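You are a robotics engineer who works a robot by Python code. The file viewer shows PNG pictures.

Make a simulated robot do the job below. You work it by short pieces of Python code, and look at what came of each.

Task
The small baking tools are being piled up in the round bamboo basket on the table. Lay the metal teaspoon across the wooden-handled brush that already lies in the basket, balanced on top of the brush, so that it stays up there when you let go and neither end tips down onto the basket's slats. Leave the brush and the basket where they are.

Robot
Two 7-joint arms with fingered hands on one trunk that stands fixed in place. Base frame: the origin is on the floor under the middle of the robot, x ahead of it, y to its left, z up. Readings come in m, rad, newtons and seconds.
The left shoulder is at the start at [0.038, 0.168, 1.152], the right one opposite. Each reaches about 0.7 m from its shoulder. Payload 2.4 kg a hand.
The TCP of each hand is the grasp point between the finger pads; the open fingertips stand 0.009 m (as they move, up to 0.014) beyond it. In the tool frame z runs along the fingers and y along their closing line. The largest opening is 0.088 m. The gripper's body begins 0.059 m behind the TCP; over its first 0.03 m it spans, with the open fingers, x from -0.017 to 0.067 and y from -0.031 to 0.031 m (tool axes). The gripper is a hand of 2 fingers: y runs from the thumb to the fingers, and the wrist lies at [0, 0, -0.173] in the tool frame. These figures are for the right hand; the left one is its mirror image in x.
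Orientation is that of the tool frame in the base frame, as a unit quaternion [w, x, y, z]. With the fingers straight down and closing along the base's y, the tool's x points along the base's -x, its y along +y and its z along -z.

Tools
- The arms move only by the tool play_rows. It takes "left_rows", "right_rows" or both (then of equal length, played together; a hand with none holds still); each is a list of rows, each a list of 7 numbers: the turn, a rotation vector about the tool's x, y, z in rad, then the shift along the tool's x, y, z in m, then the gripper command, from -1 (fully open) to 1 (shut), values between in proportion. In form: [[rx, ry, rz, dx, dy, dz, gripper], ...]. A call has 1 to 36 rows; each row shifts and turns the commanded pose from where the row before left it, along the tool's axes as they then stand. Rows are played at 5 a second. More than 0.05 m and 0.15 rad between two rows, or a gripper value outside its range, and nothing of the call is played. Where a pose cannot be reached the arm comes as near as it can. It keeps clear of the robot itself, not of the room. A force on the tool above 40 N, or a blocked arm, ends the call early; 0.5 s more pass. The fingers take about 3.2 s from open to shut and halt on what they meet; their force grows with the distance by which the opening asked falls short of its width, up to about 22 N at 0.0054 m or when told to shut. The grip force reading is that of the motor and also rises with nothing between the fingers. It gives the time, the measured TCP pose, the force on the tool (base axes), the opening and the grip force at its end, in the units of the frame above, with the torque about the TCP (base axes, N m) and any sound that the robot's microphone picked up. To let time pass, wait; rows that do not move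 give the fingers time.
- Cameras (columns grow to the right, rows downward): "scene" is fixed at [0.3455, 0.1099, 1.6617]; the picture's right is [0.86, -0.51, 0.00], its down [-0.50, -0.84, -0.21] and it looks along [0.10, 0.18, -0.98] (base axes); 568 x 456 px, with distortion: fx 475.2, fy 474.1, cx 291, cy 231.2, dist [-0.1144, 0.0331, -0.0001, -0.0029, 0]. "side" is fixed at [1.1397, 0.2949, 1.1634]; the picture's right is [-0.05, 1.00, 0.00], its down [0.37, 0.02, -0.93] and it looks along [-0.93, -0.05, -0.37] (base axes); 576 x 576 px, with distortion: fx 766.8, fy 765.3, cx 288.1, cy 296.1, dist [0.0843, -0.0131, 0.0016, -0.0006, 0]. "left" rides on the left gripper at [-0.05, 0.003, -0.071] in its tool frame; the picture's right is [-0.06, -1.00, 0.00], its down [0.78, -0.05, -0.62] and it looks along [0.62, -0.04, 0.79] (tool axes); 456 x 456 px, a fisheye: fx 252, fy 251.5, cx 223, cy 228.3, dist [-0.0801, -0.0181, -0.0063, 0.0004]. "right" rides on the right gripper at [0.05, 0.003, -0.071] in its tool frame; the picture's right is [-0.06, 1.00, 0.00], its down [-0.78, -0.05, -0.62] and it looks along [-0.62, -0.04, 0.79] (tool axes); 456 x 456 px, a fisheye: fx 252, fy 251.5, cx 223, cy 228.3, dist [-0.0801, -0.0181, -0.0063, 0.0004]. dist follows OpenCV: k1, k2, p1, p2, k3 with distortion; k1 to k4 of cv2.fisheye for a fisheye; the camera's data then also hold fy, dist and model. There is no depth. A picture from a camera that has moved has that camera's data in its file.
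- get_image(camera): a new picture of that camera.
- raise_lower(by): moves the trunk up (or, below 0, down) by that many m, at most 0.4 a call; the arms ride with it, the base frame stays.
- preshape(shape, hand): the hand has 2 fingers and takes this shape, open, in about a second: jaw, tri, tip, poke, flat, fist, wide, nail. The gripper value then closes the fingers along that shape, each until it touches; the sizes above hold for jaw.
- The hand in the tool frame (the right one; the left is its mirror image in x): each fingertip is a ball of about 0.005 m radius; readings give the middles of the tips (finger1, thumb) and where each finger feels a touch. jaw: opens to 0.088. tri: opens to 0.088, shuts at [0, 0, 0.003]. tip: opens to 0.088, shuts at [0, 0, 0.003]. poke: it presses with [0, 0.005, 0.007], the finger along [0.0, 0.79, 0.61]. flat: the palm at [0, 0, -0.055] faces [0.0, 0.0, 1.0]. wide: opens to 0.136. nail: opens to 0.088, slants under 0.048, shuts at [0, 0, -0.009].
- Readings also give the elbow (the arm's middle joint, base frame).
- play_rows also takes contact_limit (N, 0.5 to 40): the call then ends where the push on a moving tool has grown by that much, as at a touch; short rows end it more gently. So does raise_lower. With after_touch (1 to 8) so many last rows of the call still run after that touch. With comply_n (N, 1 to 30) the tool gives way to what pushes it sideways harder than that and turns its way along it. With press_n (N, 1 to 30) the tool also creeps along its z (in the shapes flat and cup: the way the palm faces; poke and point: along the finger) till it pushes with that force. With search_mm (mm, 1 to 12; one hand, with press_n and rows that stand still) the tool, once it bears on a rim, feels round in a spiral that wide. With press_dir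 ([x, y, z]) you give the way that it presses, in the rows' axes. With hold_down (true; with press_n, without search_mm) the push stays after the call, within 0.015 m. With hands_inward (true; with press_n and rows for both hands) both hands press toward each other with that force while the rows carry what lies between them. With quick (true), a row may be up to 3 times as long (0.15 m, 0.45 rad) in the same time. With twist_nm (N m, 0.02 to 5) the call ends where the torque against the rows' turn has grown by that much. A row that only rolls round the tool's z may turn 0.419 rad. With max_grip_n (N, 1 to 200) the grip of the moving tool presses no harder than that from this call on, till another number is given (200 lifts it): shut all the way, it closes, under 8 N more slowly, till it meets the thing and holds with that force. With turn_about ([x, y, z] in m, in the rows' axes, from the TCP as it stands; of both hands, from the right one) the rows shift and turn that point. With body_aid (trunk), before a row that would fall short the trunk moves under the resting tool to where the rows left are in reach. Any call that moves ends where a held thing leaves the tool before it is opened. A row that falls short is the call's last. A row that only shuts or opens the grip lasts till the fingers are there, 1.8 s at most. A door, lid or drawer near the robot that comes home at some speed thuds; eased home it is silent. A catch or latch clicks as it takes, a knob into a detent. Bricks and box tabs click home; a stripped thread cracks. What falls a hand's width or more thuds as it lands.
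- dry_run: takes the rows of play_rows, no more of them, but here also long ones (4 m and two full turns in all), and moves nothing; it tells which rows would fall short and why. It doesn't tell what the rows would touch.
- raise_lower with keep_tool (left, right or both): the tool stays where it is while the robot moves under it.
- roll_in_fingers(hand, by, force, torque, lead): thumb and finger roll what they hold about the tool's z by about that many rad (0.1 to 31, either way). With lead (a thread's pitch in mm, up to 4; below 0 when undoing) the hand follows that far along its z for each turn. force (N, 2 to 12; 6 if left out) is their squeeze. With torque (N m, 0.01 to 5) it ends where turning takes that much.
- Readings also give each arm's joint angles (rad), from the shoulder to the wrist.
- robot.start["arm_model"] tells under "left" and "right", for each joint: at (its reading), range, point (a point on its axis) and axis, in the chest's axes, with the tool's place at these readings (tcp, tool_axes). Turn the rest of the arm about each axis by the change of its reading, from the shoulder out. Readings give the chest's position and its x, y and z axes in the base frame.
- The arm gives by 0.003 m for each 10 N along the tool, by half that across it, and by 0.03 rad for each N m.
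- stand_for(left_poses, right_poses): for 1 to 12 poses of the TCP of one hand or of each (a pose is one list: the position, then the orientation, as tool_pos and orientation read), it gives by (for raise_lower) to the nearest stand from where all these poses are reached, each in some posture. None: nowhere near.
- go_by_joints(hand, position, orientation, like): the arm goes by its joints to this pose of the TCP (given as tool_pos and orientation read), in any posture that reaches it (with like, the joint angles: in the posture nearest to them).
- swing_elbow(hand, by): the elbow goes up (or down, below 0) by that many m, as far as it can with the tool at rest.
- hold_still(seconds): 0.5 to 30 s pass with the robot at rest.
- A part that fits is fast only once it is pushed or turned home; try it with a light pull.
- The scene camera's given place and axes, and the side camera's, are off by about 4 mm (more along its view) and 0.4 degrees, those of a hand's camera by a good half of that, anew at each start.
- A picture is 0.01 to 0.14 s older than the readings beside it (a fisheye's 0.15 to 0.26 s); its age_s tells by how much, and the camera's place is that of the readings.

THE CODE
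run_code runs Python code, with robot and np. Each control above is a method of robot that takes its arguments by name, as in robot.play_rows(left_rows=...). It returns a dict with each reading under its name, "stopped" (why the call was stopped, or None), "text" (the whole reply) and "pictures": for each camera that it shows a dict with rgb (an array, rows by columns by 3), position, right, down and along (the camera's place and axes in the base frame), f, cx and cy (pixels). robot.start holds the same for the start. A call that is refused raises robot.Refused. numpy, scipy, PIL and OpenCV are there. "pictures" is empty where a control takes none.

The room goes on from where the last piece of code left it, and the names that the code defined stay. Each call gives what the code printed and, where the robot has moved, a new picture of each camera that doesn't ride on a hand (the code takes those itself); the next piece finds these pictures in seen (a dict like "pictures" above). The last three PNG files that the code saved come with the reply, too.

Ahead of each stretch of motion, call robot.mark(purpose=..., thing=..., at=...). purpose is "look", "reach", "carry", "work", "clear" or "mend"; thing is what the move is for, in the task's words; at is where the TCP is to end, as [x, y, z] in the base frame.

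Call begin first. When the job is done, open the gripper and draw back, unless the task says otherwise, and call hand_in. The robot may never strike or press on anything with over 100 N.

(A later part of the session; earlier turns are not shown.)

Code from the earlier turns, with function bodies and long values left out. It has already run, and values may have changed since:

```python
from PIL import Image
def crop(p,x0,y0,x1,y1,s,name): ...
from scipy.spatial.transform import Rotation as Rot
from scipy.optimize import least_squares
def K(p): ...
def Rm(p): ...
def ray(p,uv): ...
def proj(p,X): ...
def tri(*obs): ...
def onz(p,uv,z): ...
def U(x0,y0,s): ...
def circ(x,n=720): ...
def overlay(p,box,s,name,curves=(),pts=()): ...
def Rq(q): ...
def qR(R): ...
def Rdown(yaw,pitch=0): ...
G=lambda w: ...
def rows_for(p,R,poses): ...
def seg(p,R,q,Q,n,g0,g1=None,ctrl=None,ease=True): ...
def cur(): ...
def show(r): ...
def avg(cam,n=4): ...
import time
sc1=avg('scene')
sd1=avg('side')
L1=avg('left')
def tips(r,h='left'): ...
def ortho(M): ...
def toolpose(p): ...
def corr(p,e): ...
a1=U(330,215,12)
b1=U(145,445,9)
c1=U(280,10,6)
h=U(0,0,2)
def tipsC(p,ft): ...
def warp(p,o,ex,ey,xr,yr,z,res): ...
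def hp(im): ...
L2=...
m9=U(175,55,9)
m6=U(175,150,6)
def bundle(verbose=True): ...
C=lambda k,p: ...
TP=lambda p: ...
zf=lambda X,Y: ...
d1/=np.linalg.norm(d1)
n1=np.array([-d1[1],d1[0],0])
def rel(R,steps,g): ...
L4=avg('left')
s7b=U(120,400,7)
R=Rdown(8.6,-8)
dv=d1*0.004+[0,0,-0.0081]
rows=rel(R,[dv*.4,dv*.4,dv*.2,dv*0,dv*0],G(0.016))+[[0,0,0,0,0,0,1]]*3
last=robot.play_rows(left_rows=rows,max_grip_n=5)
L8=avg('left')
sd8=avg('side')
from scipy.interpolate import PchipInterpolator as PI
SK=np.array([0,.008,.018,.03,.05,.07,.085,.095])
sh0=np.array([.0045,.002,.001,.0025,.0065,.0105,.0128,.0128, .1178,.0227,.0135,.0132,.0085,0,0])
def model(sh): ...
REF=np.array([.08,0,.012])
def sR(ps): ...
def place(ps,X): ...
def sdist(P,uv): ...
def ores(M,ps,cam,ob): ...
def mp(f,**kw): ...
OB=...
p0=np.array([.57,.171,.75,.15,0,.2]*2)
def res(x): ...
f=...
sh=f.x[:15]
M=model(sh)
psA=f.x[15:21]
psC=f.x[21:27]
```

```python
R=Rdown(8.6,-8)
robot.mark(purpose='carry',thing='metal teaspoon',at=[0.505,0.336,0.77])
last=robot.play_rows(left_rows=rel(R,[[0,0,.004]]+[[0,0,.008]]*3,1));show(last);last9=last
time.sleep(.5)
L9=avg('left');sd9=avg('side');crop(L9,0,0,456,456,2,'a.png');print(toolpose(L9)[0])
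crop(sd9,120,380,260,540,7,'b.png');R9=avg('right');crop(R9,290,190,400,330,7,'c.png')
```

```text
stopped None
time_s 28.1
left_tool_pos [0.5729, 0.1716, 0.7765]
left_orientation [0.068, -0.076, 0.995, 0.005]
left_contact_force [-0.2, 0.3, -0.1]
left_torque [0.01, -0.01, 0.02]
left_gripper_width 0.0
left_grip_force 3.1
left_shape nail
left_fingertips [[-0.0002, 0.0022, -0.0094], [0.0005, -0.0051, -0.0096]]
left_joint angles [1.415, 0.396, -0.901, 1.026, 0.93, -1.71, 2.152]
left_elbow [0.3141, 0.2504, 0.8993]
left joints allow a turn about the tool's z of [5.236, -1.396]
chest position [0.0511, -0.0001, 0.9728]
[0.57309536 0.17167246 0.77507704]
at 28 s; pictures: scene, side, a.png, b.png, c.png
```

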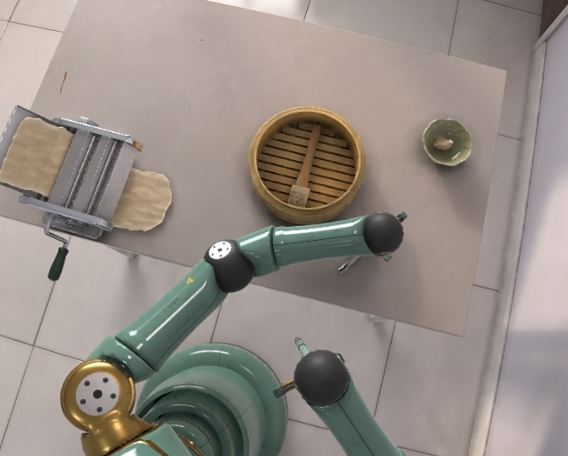

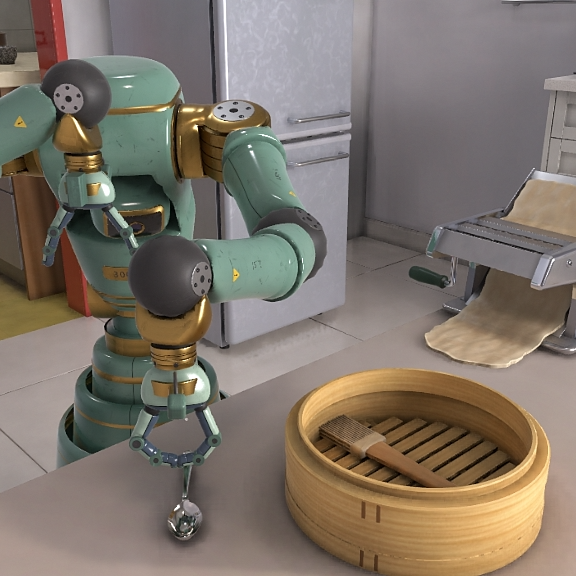

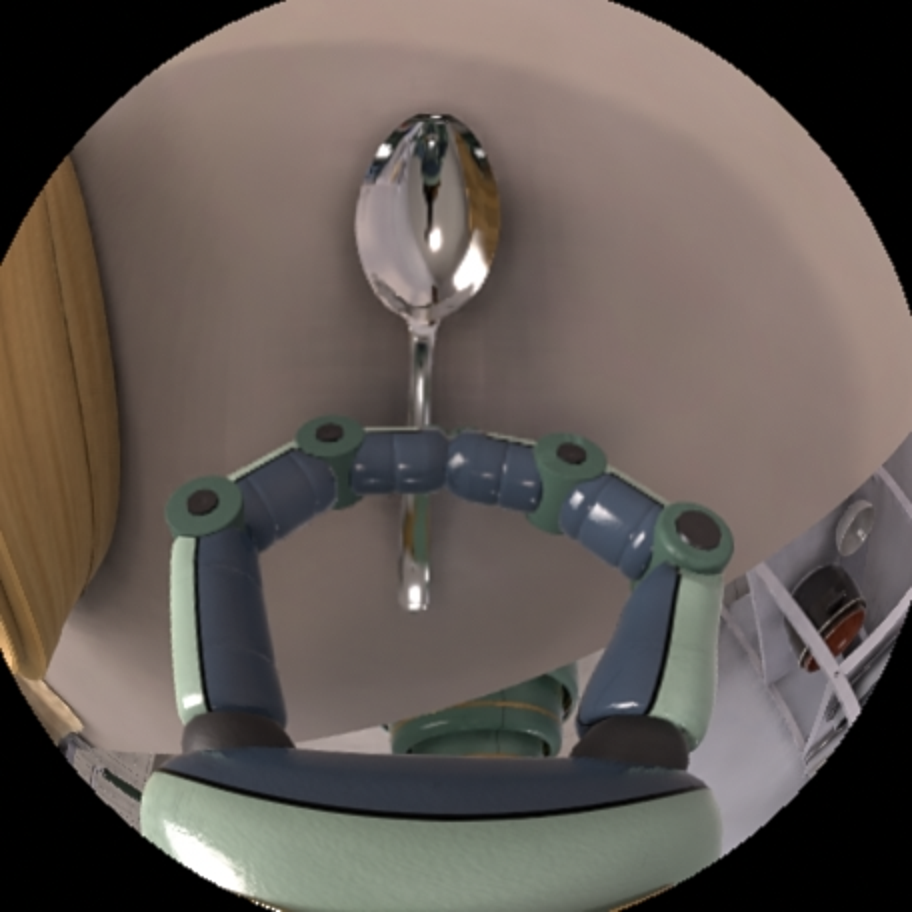

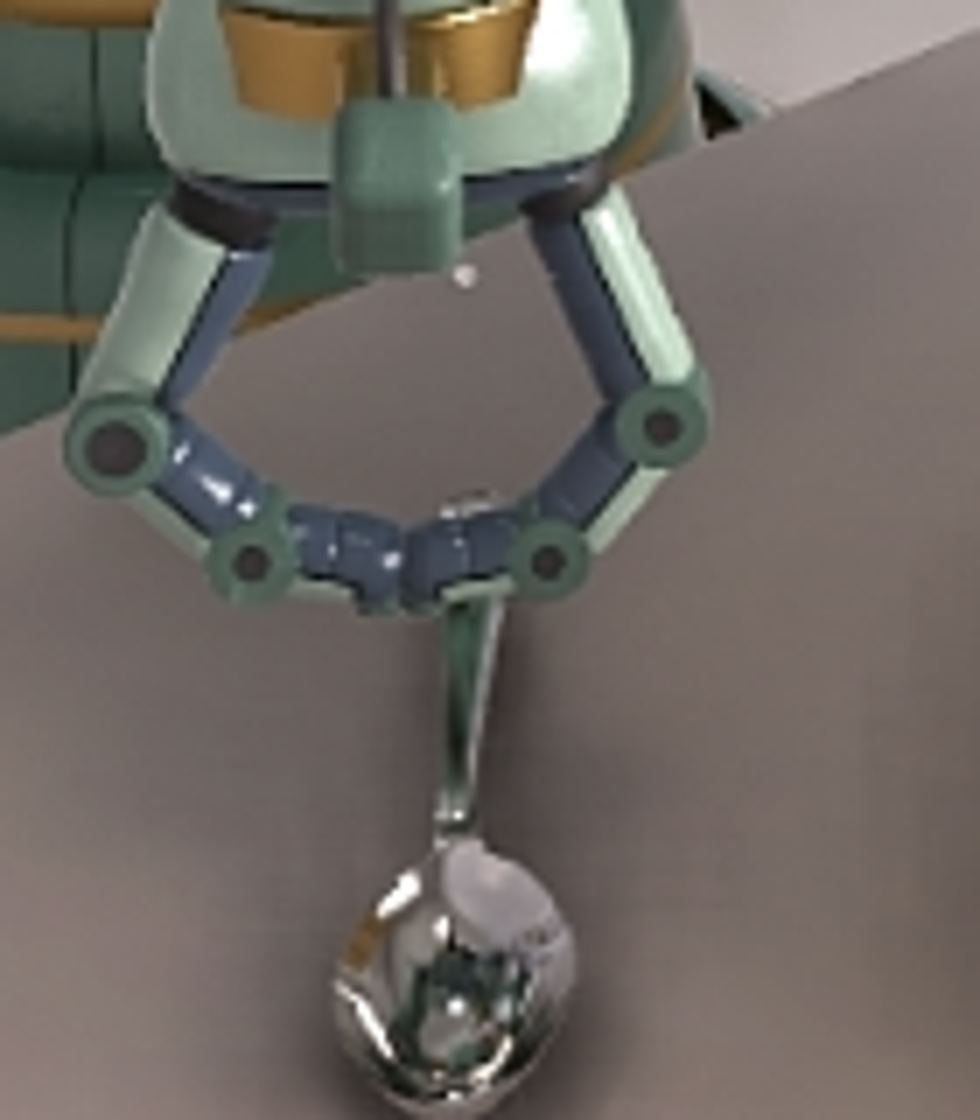

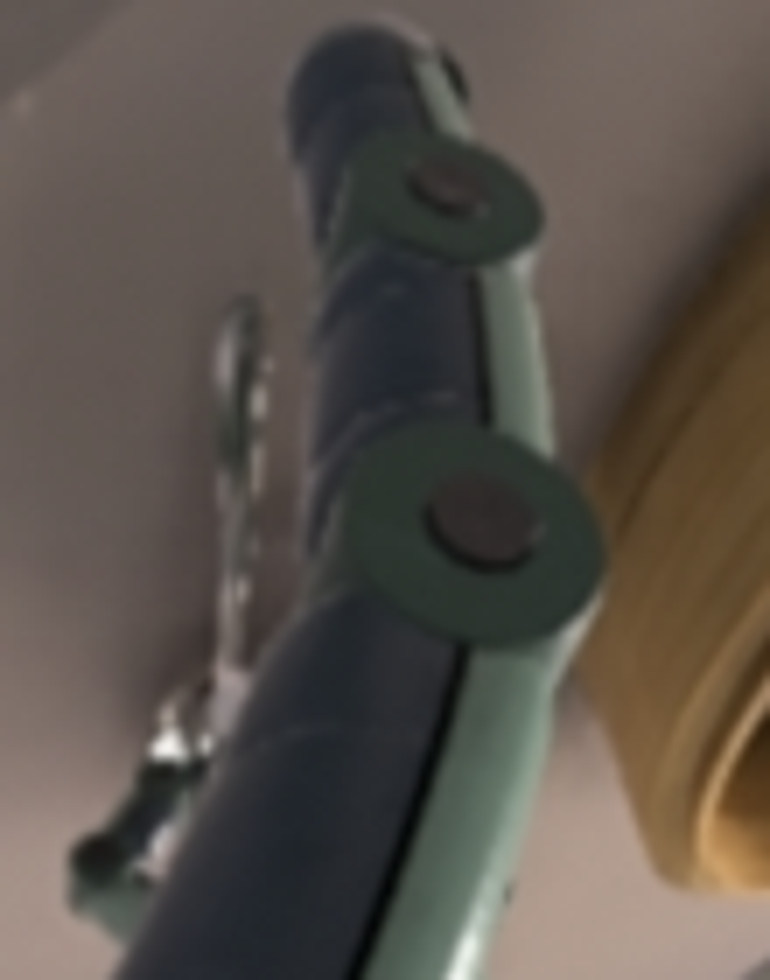

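```python
crop(L9,165,50,265,220,6,'a.png');crop(sd9,150,445,220,550,9,'b.png');crop(L9,170,200,270,315,9,'c.png')
```

```text
at 28 s; pictures: a.png, b.png, c.png
```

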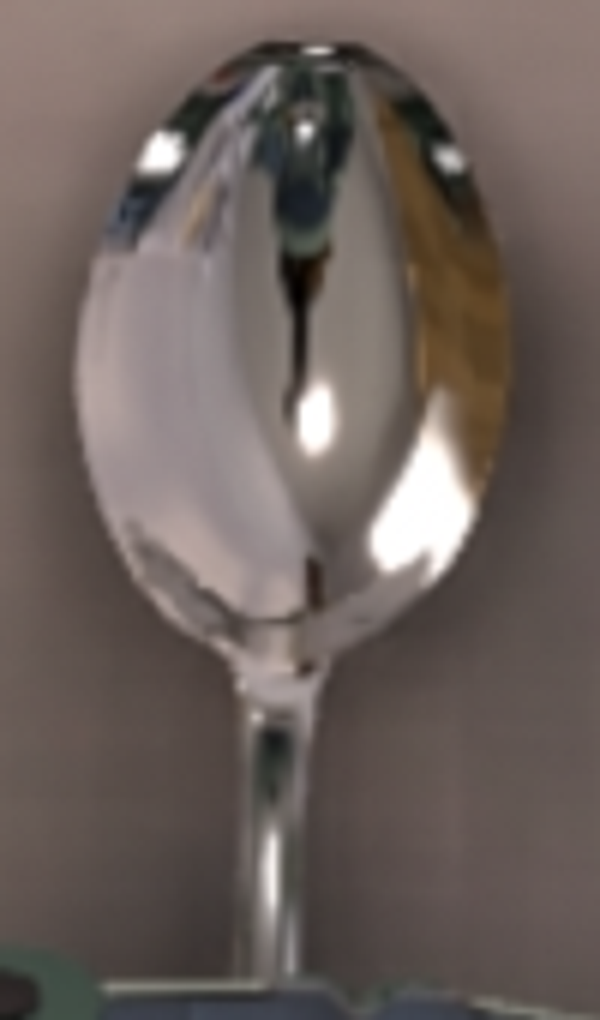

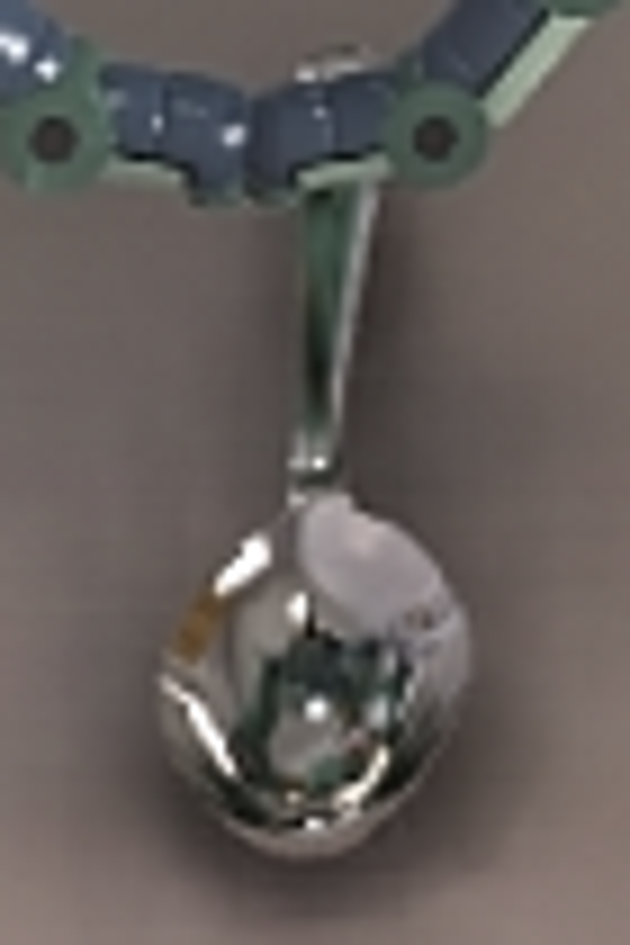

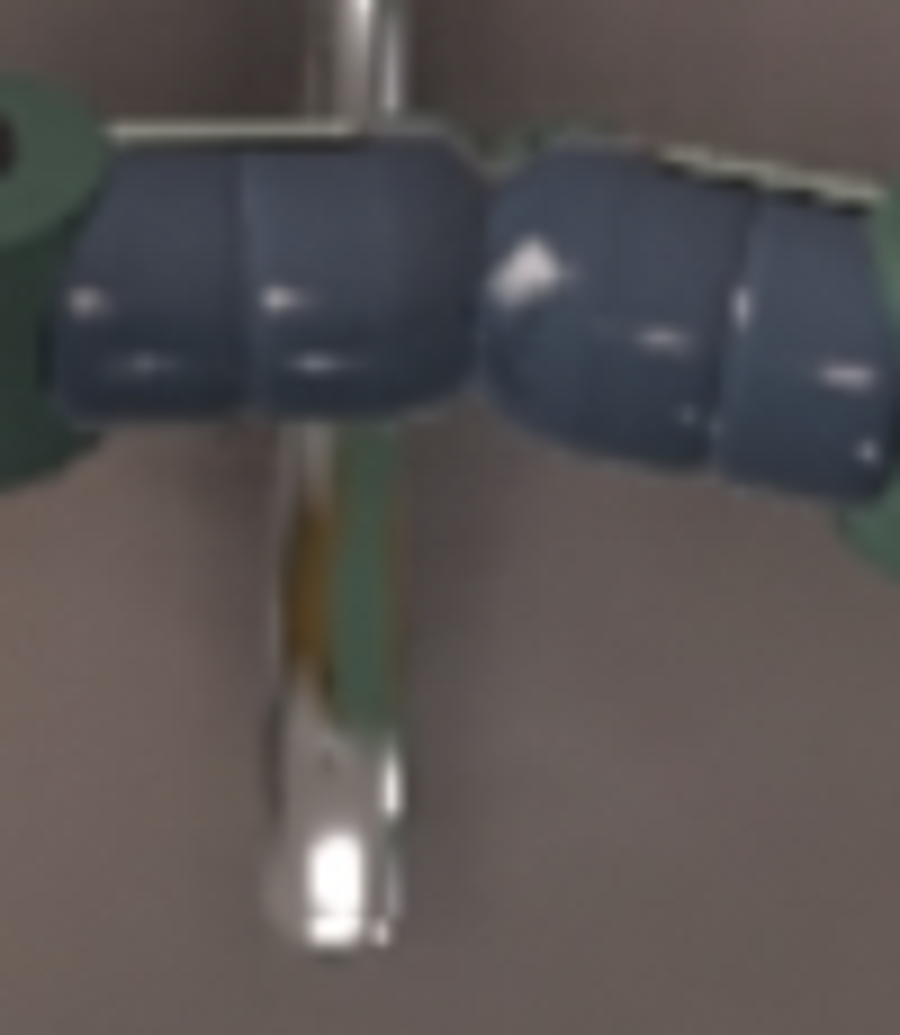

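```python
def fitpose(obs,p0,prior=None):
    def res(x):
        o=[]
        for i,(k,p,ob) in enumerate(obs):
            dd=x[6+3*i:9+3*i]*(k=='L');o+=list(x[6+3*i:9+3*i]/.001)+ores(M,x[:6],corr(C(k,p),np.r_[dd,0,0,0]),ob)
        return o+(list((x[:6]-p0)/prior) if prior is not None else [])
    f=least_squares(res,np.r_[p0,np.zeros(3*len(obs))],x_scale=[.001]*3+[.03]*3+[.001]*3*len(obs),loss='soft_l1',max_nfev=30)
    ps=f.x[:6];print('pose',ps[:3].round(4),np.degrees(ps[3:]).round(1),'rms',np.sqrt(np.mean(f.fun**2)).round(2),(f.x[6:]*1000).round(1));return ps,f.x[6:9]
o9=[('L',L9,{**mp(U(165,50,6),rim=[(305,40),(230,60),(160,125),(105,220),(76,350),(90,480),(140,585),(200,645),(385,60),(455,135),(500,250),(512,360),(495,480),(450,570),(385,630)],neck=[(280,672)],cl=[(277,750),(274,850),(271,960)]),**mp(U(170,200,9),cl=[(345,450),(342,600),(337,780),(335,880)],end=[(335,948)])}),
('sd',sd9,mp(U(150,445,9),rim=[(370,515),(430,570),(468,650),(450,735),(400,800),(315,840),(235,820),(180,755),(162,680),(190,595),(250,535)],end=[(338,50)],cl=[(340,220),(330,320),(320,420)]))]
ps9,dd=fitpose(o9,psA.copy())
p,R=toolpose(corr(L9,np.r_[dd,0,0,0]));print(p,toolpose(L9)[0])
g9=place(ps9,np.array([.081,0,.012]));print('grasp pt rel',Rot.from_euler('z',-8.6,degrees=True).apply(g9-p))
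p8,R8=toolpose(corr(L8,np.r_[f.x[42:45],0,0,0]));print('last try, tool frame',R8.inv().apply(place(psC,np.array([.081,0,.012]))-p8))
o,v=ray(C('L',L9),h(447,462));p_,R_=toolpose(L9);o=R_.inv().apply(o-p_);v=R_.inv().apply(v);print('shut point seen',o+v*(-.0094-o[2])/v[2],o+v*(0-o[0])/v[0])
```

```text
pose [0.5708 0.1752 0.7525] [8.9 1.2 0.4] rms 0.89 [ 0.3 -2.6  0.5  0.   0.   0. ]
[0.57507594 0.17179156 0.77336701] [0.57309536 0.17167246 0.77507704]
grasp pt rel [-0.00269505  0.00403293 -0.02082809]
last try, tool frame [ 0.00247659 -0.00234334 -0.00590241]
shut point seen [ 0.00109937 -0.00149548 -0.0094    ] [ 0.         -0.00142584 -0.01076854]
at 28 s; pictures: none, as the robot has not moved
```

```python
R=Rdown(8.6,-8)
robot.mark(purpose='mend',thing='metal teaspoon',at=[0.573,0.1765,0.744])
lat=n1*0.0053;dz=np.array([0,0,-0.0316])
last=robot.play_rows(left_rows=rel(R,[lat*.3+dz*.1,lat*.3+dz*.2,lat*.3+dz*.22,lat*.1+dz*.22,dz*.16,dz*.1],G(0.014)));show(last);last10=last
time.sleep(.5)
L10=avg('left');sd10=avg('side');crop(L10,0,0,456,456,2,'a.png');print(toolpose(L10)[0])
crop(sd10,120,400,260,560,7,'b.png');crop(L10,165,170,275,260,9,'c.png')
```

```text
stopped None
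time_s 29.6
left_tool_pos [0.5719, 0.1758, 0.7436]
left_orientation [0.068, -0.076, 0.995, 0.005]
left_contact_force [-0.3, -0.4, 0.2]
left_torque [-0.02, 0.0, 0.0]
left_gripper_width 0.0131
left_grip_force 0.0
left_shape nail
left_fingertips [[-0.0004, 0.0124, -0.0094], [-0.0004, -0.0141, -0.0093]]
left_joint angles [1.354, 0.398, -0.904, 1.005, 0.908, -1.642, 2.135]
left_elbow [0.31, 0.2526, 0.8841]
left joints allow a turn about the tool's z of [5.236, -1.396]
chest position [0.0511, -0.0001, 0.9728]
[0.5734845  0.17669543 0.7447799 ]
at 30 s; pictures: scene, side, a.png, b.png, c.png
```

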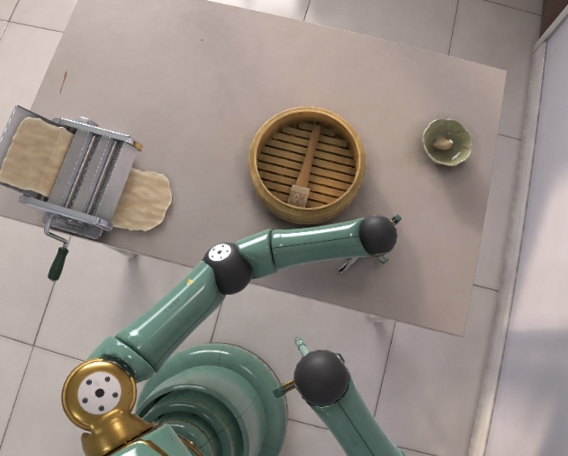

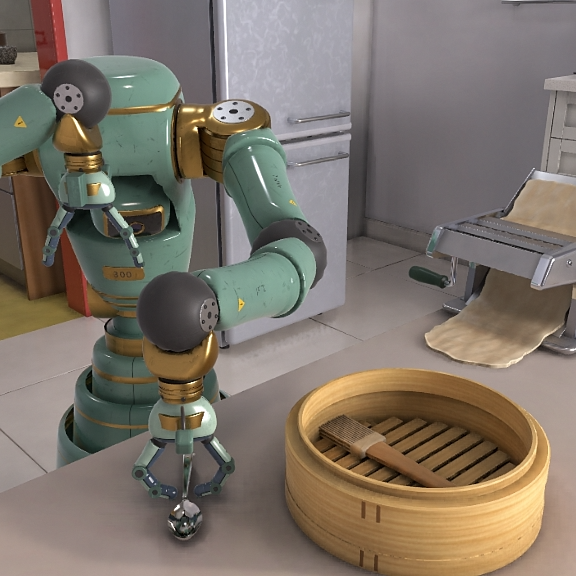

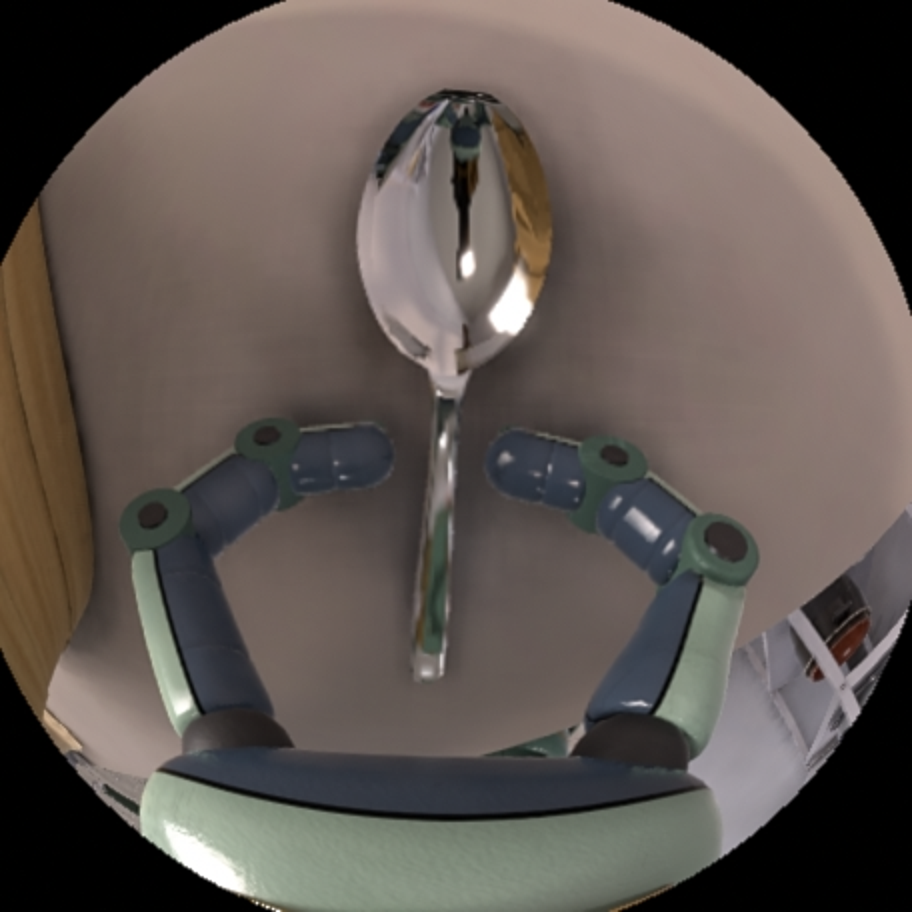

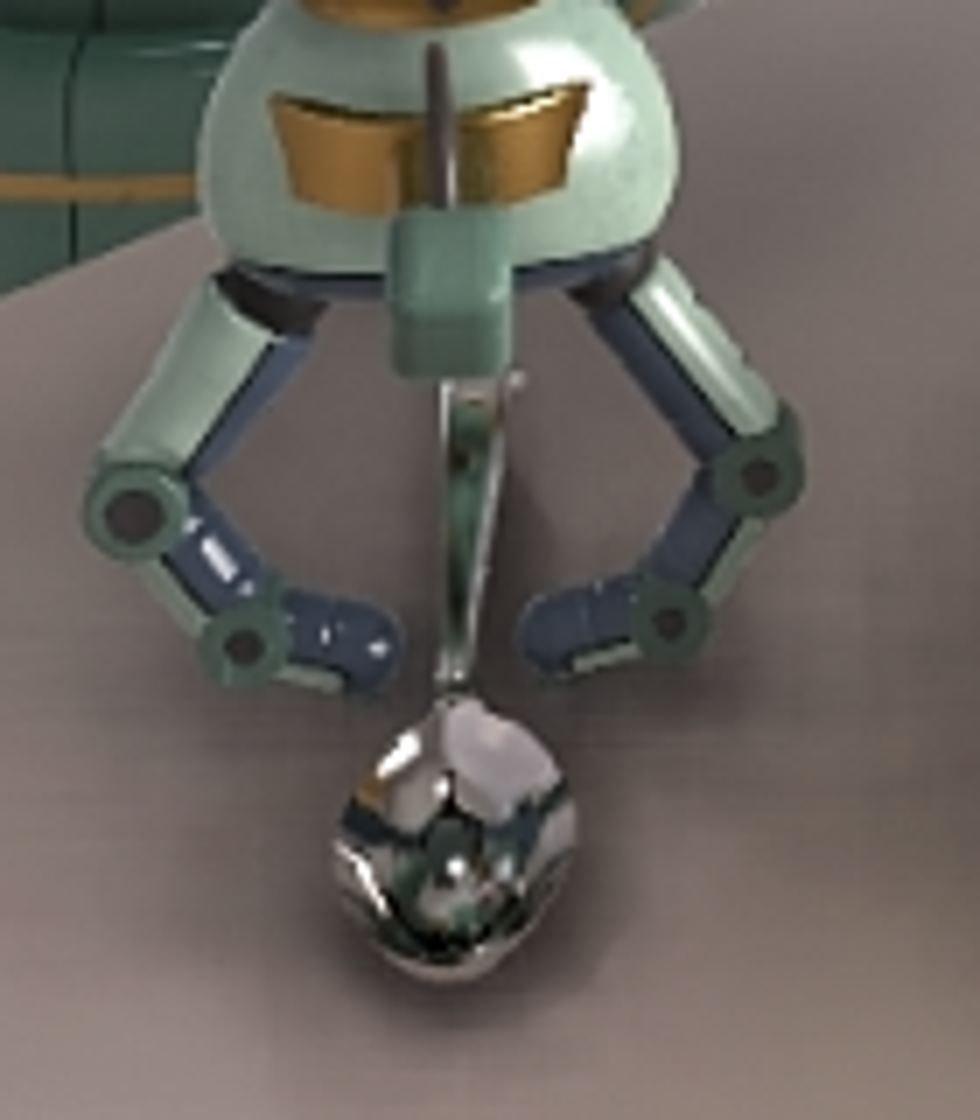

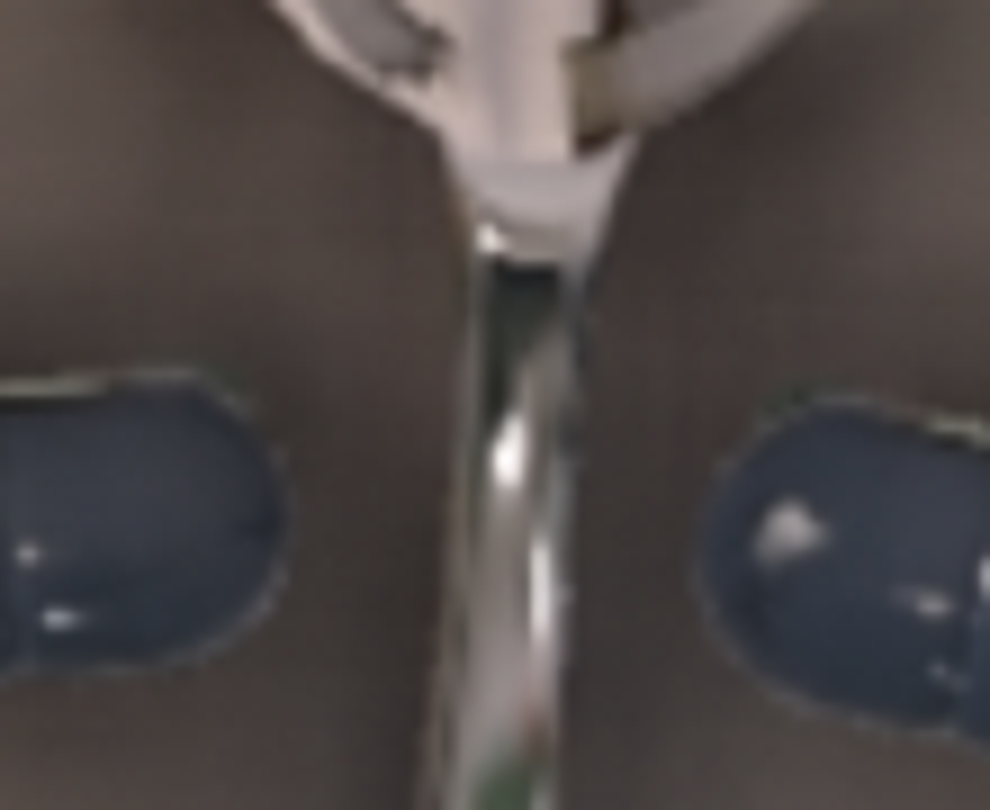

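```python
robot.mark(purpose='mend',thing='metal teaspoon',at=[0.573,0.1765,0.744])
last=robot.play_rows(left_rows=[[0,0,0,0,0.0003,0,1]]+[[0,0,0,0,0,0,1]]*2,max_grip_n=6);show(last);last11=last
time.sleep(.5)
L11=avg('left');sd11=avg('side');crop(L11,0,0,456,456,2,'a.png');print(toolpose(L11)[0])
crop(sd11,120,400,260,560,7,'b.png');crop(L11,165,170,275,260,9,'c.png')
```

```text
stopped None
time_s 31.1
left_tool_pos [0.5737, 0.1751, 0.7448]
left_orientation [0.069, -0.074, 0.995, 0.005]
left_contact_force [-1.4, 0.8, 3.0]
left_mean force [-0.22, -0.49, 1.77]
left_torque [0.0, 0.01, 0.02]
left_gripper_width 0.0034
left_grip_force 5.0
left_shape nail
left_fingertips [[0.0004, 0.0058, -0.0103], [-0.0002, -0.0066, -0.0106]]
left_touch [[0.0001, 0.0022, -0.0082], [-0.0007, -0.0035, -0.0078]]
left_joint angles [1.356, 0.398, -0.904, 1.004, 0.908, -1.642, 2.133]
left_elbow [0.3092, 0.2535, 0.8876]
left joints allow a turn about the tool's z of [5.236, -1.396]
chest position [0.0508, -0.0002, 0.9728]
[0.57439923 0.17607081 0.74617407]
at 31 s; pictures: scene, side, a.png, b.png, c.png
```

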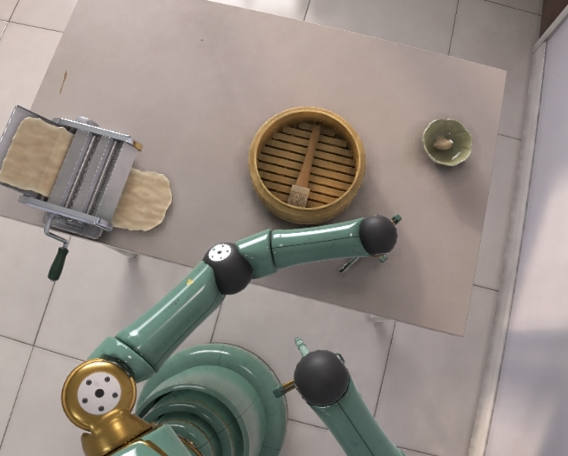

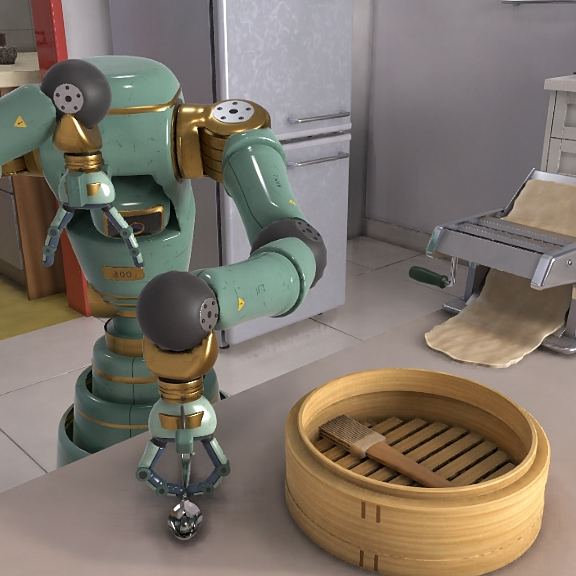

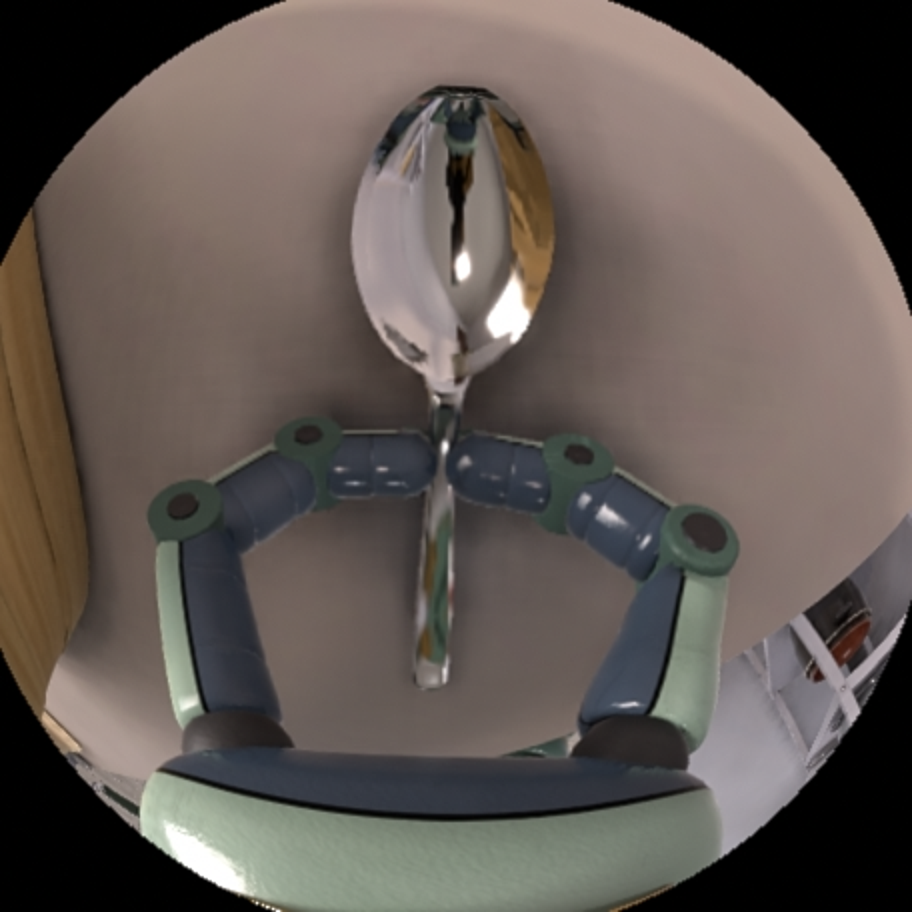

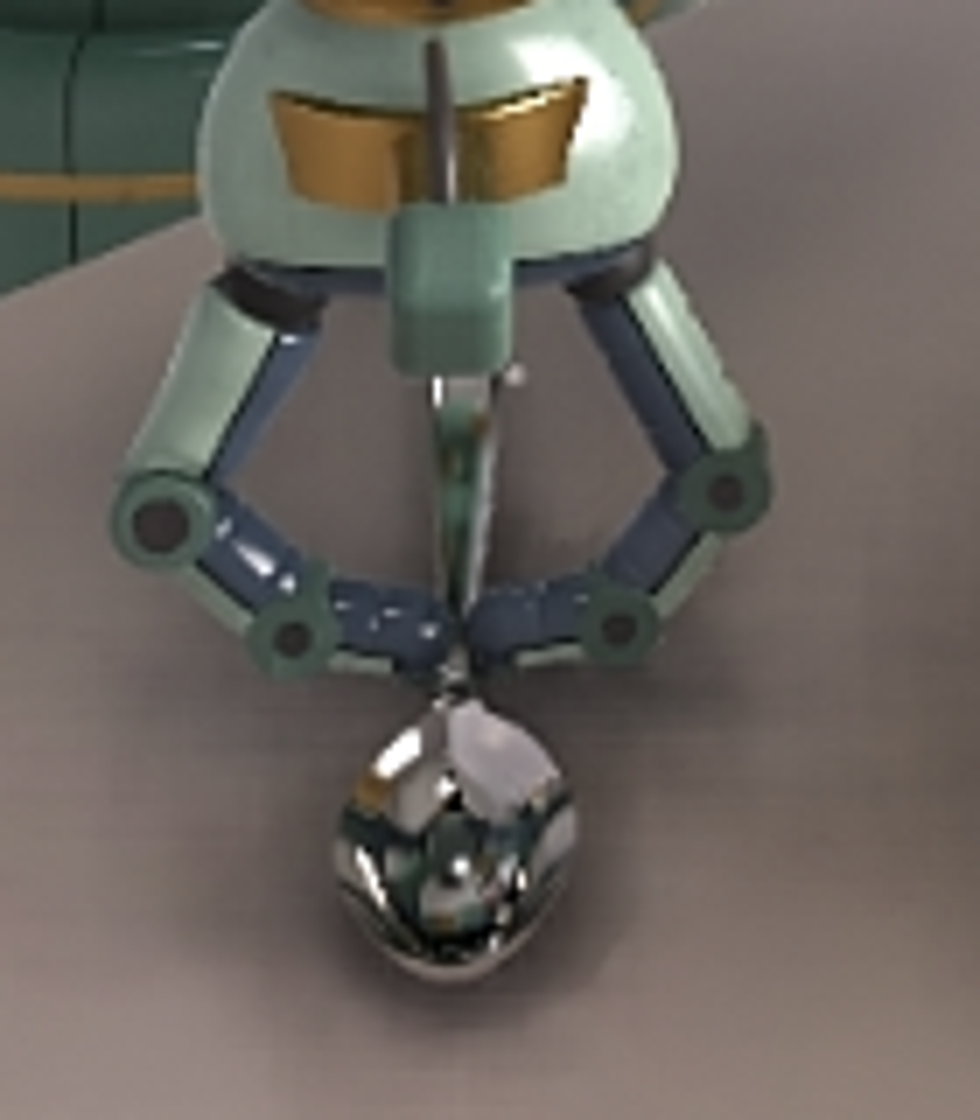

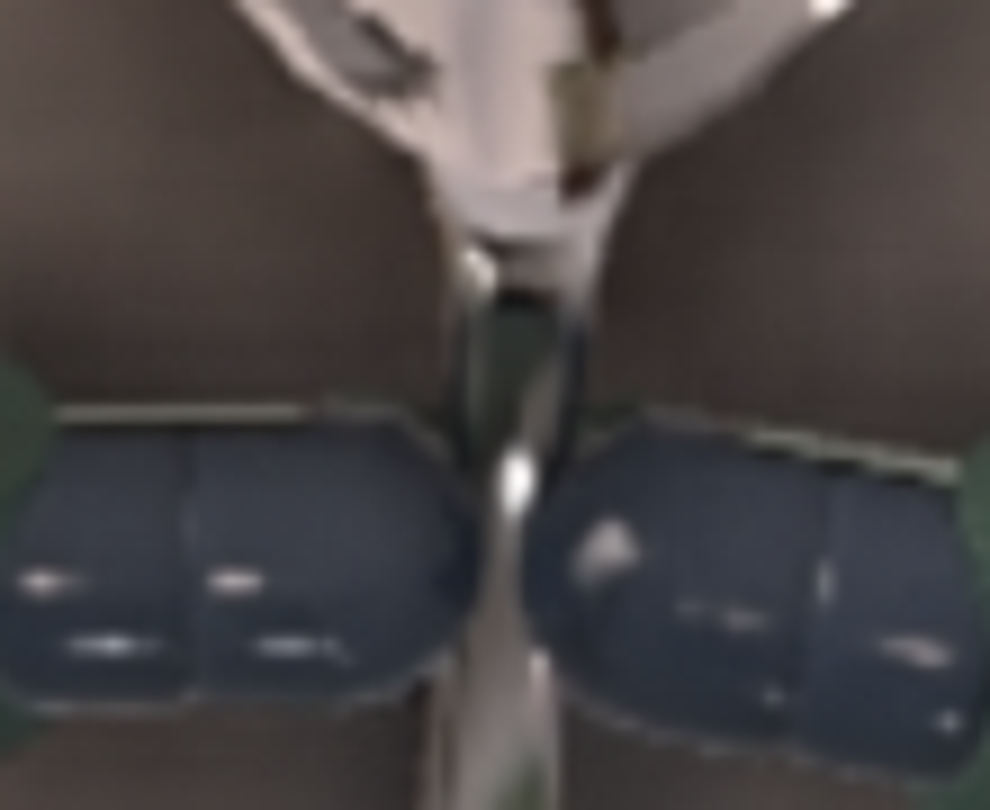

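```python
R=Rdown(8.6,-8)
robot.mark(purpose='carry',thing='metal teaspoon',at=[0.505,0.336,0.77])
last=robot.play_rows(left_rows=rel(R,[[0,0,.003],[0,0,.004],[0,0,.004],[0,0,0],[0,0,0]],1));show(last);last12=last
L12=avg('left');sd12=avg('side');crop(L12,0,0,456,456,2,'a.png');print(toolpose(L12)[0])
crop(sd12,120,400,260,560,7,'b.png');crop(L12,165,170,275,260,9,'c.png')
```

```text
stopped None
time_s 32.3
left_tool_pos [0.5721, 0.1769, 0.7553]
left_orientation [0.068, -0.075, 0.995, 0.005]
left_contact_force [-0.5, -0.1, -0.9]
left_mean force [-0.01, 0.28, -0.13]
left_torque [-0.03, 0.02, 0.01]
left_gripper_width 0.0006
left_grip_force 4.6
left_shape nail
left_fingertips [[-0.0003, 0.0053, -0.0088], [0.0006, -0.0058, -0.0095]]
left_touch [[0.0, 0.0026, -0.0061], [0.0003, -0.0025, -0.0049]]
left_joint angles [1.372, 0.403, -0.895, 1.021, 0.911, -1.67, 2.138]
left_elbow [0.3115, 0.2526, 0.8881]
left joints allow a turn about the tool's z of [5.236, -1.396]
chest position [0.0511, -0.0001, 0.9728]
[0.57298971 0.17626435 0.75632019]
at 32 s; pictures: scene, side, a.png, b.png, c.png
```

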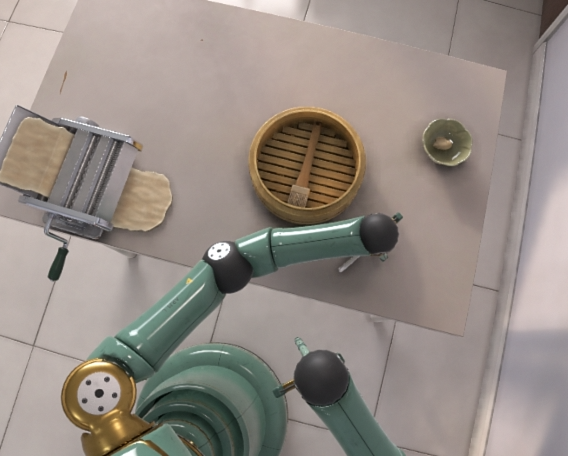

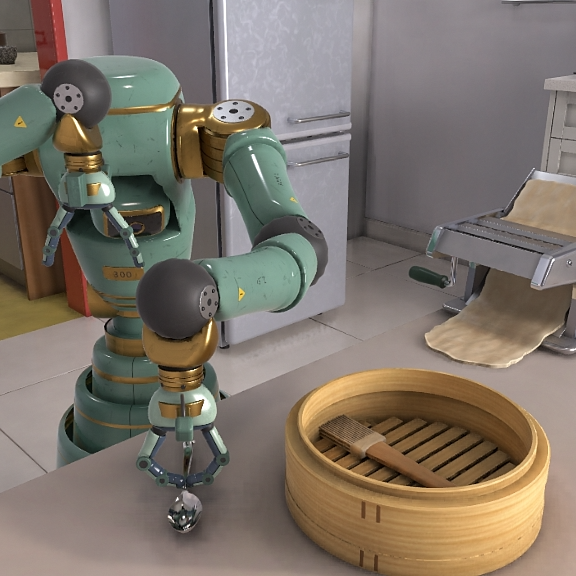

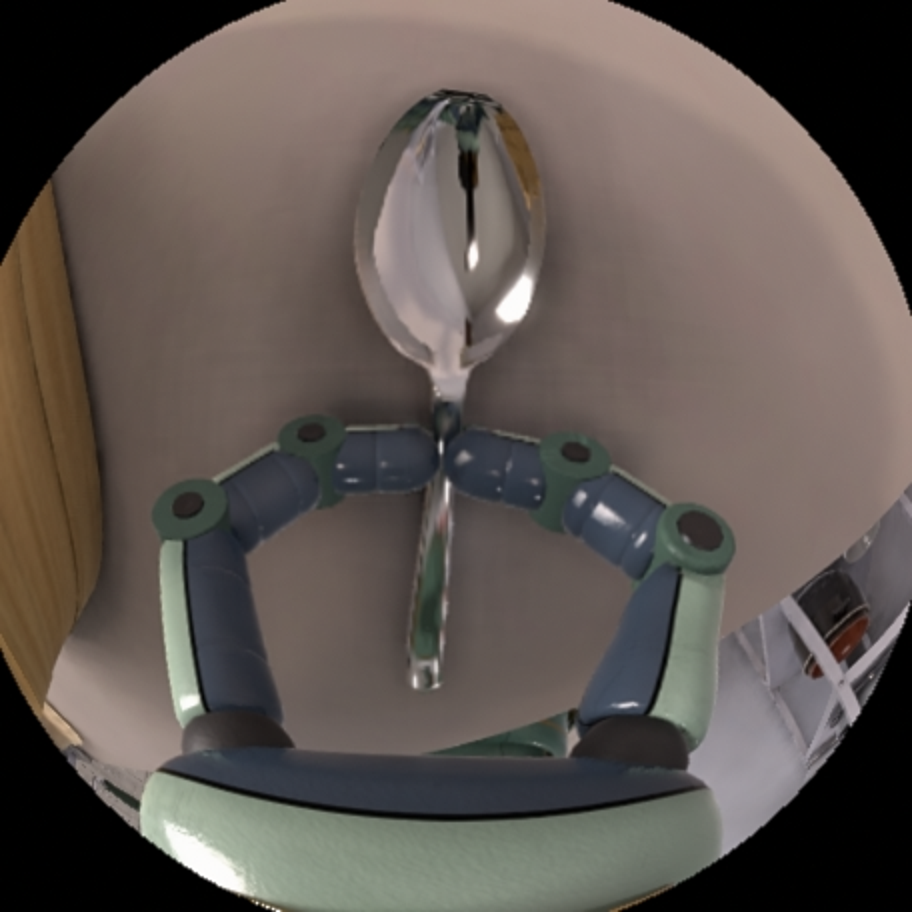

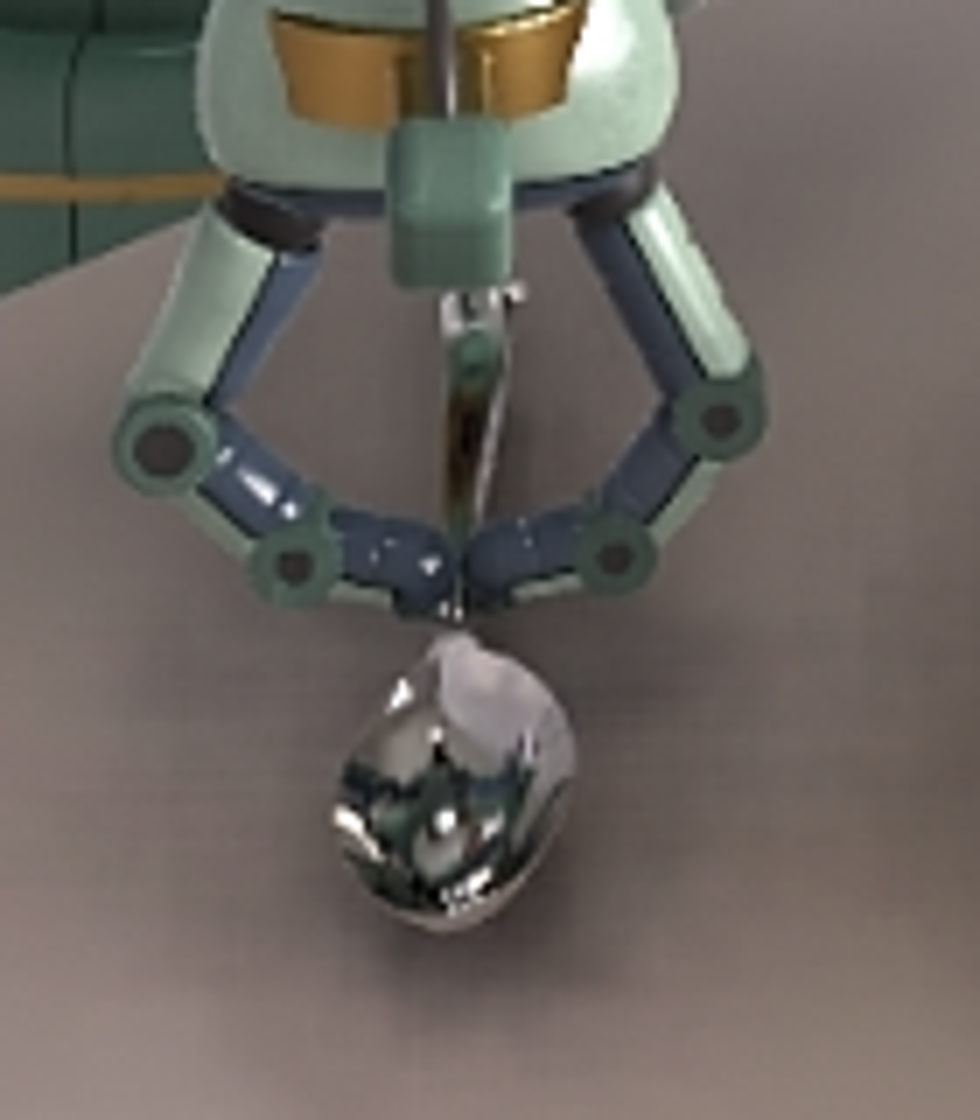

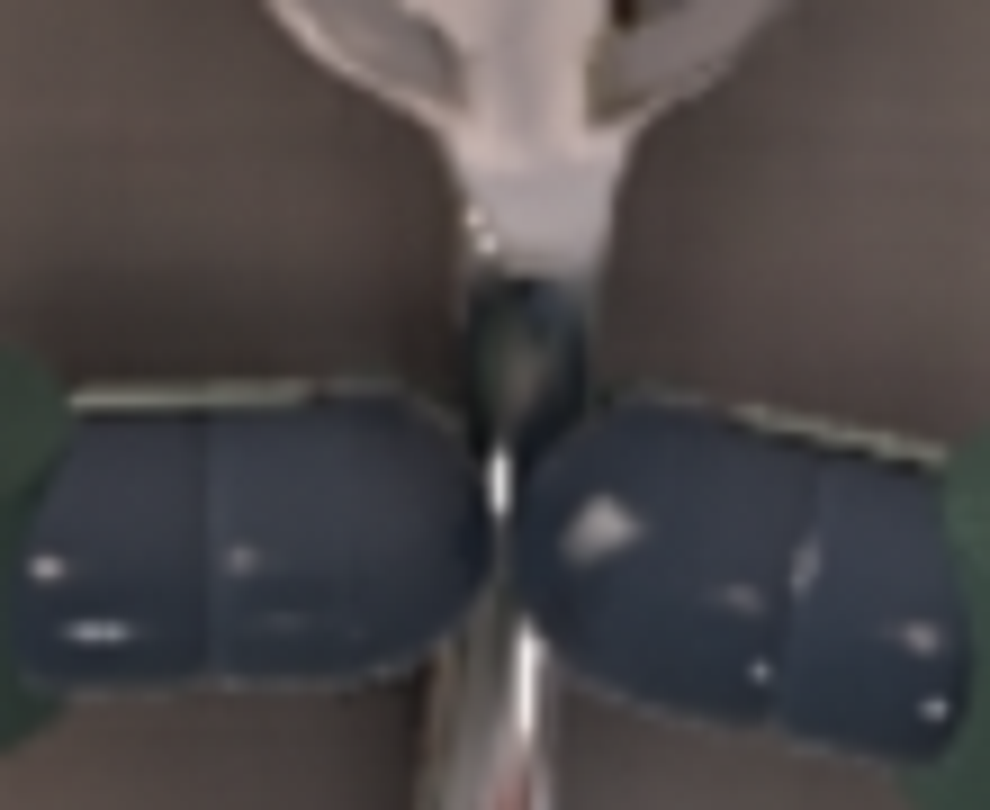

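```python
last=robot.hold_still(seconds=1.5);show(last);last13=last
L13=avg('left');sd13=avg('side');print(toolpose(L13)[0])
Image.fromarray(np.hstack([q['rgb'][35:350,165:285] for q in(L11,L12,L13)])).resize((360*3,315*3),Image.BICUBIC).save('a.png')
crop(sd13,120,400,260,560,7,'b.png');crop(L13,165,170,275,260,9,'c.png')
```

```text
stopped None
time_s 33.8
left_tool_pos [0.5722, 0.177, 0.7553]
left_orientation [0.068, -0.075, 0.995, 0.005]
left_contact_force [-0.4, -0.2, -0.1]
left_mean force [0.11, -0.06, -0.16]
left_torque [-0.03, -0.01, 0.01]
left_gripper_width 0.0005
left_grip_force 4.9
left_shape nail
left_fingertips [[-0.0003, 0.0053, -0.0088], [0.0006, -0.0058, -0.0095]]
left_touch [[0.0006, 0.002, -0.006], [0.0003, -0.0029, -0.0055]]
left_joint angles [1.372, 0.403, -0.895, 1.021, 0.911, -1.67, 2.138]
left_elbow [0.3115, 0.2526, 0.8881]
chest position [0.0511, -0.0001, 0.9728]
[0.57300417 0.17636464 0.7563128 ]
at 34 s; pictures: scene, side, a.png, b.png, c.png
```

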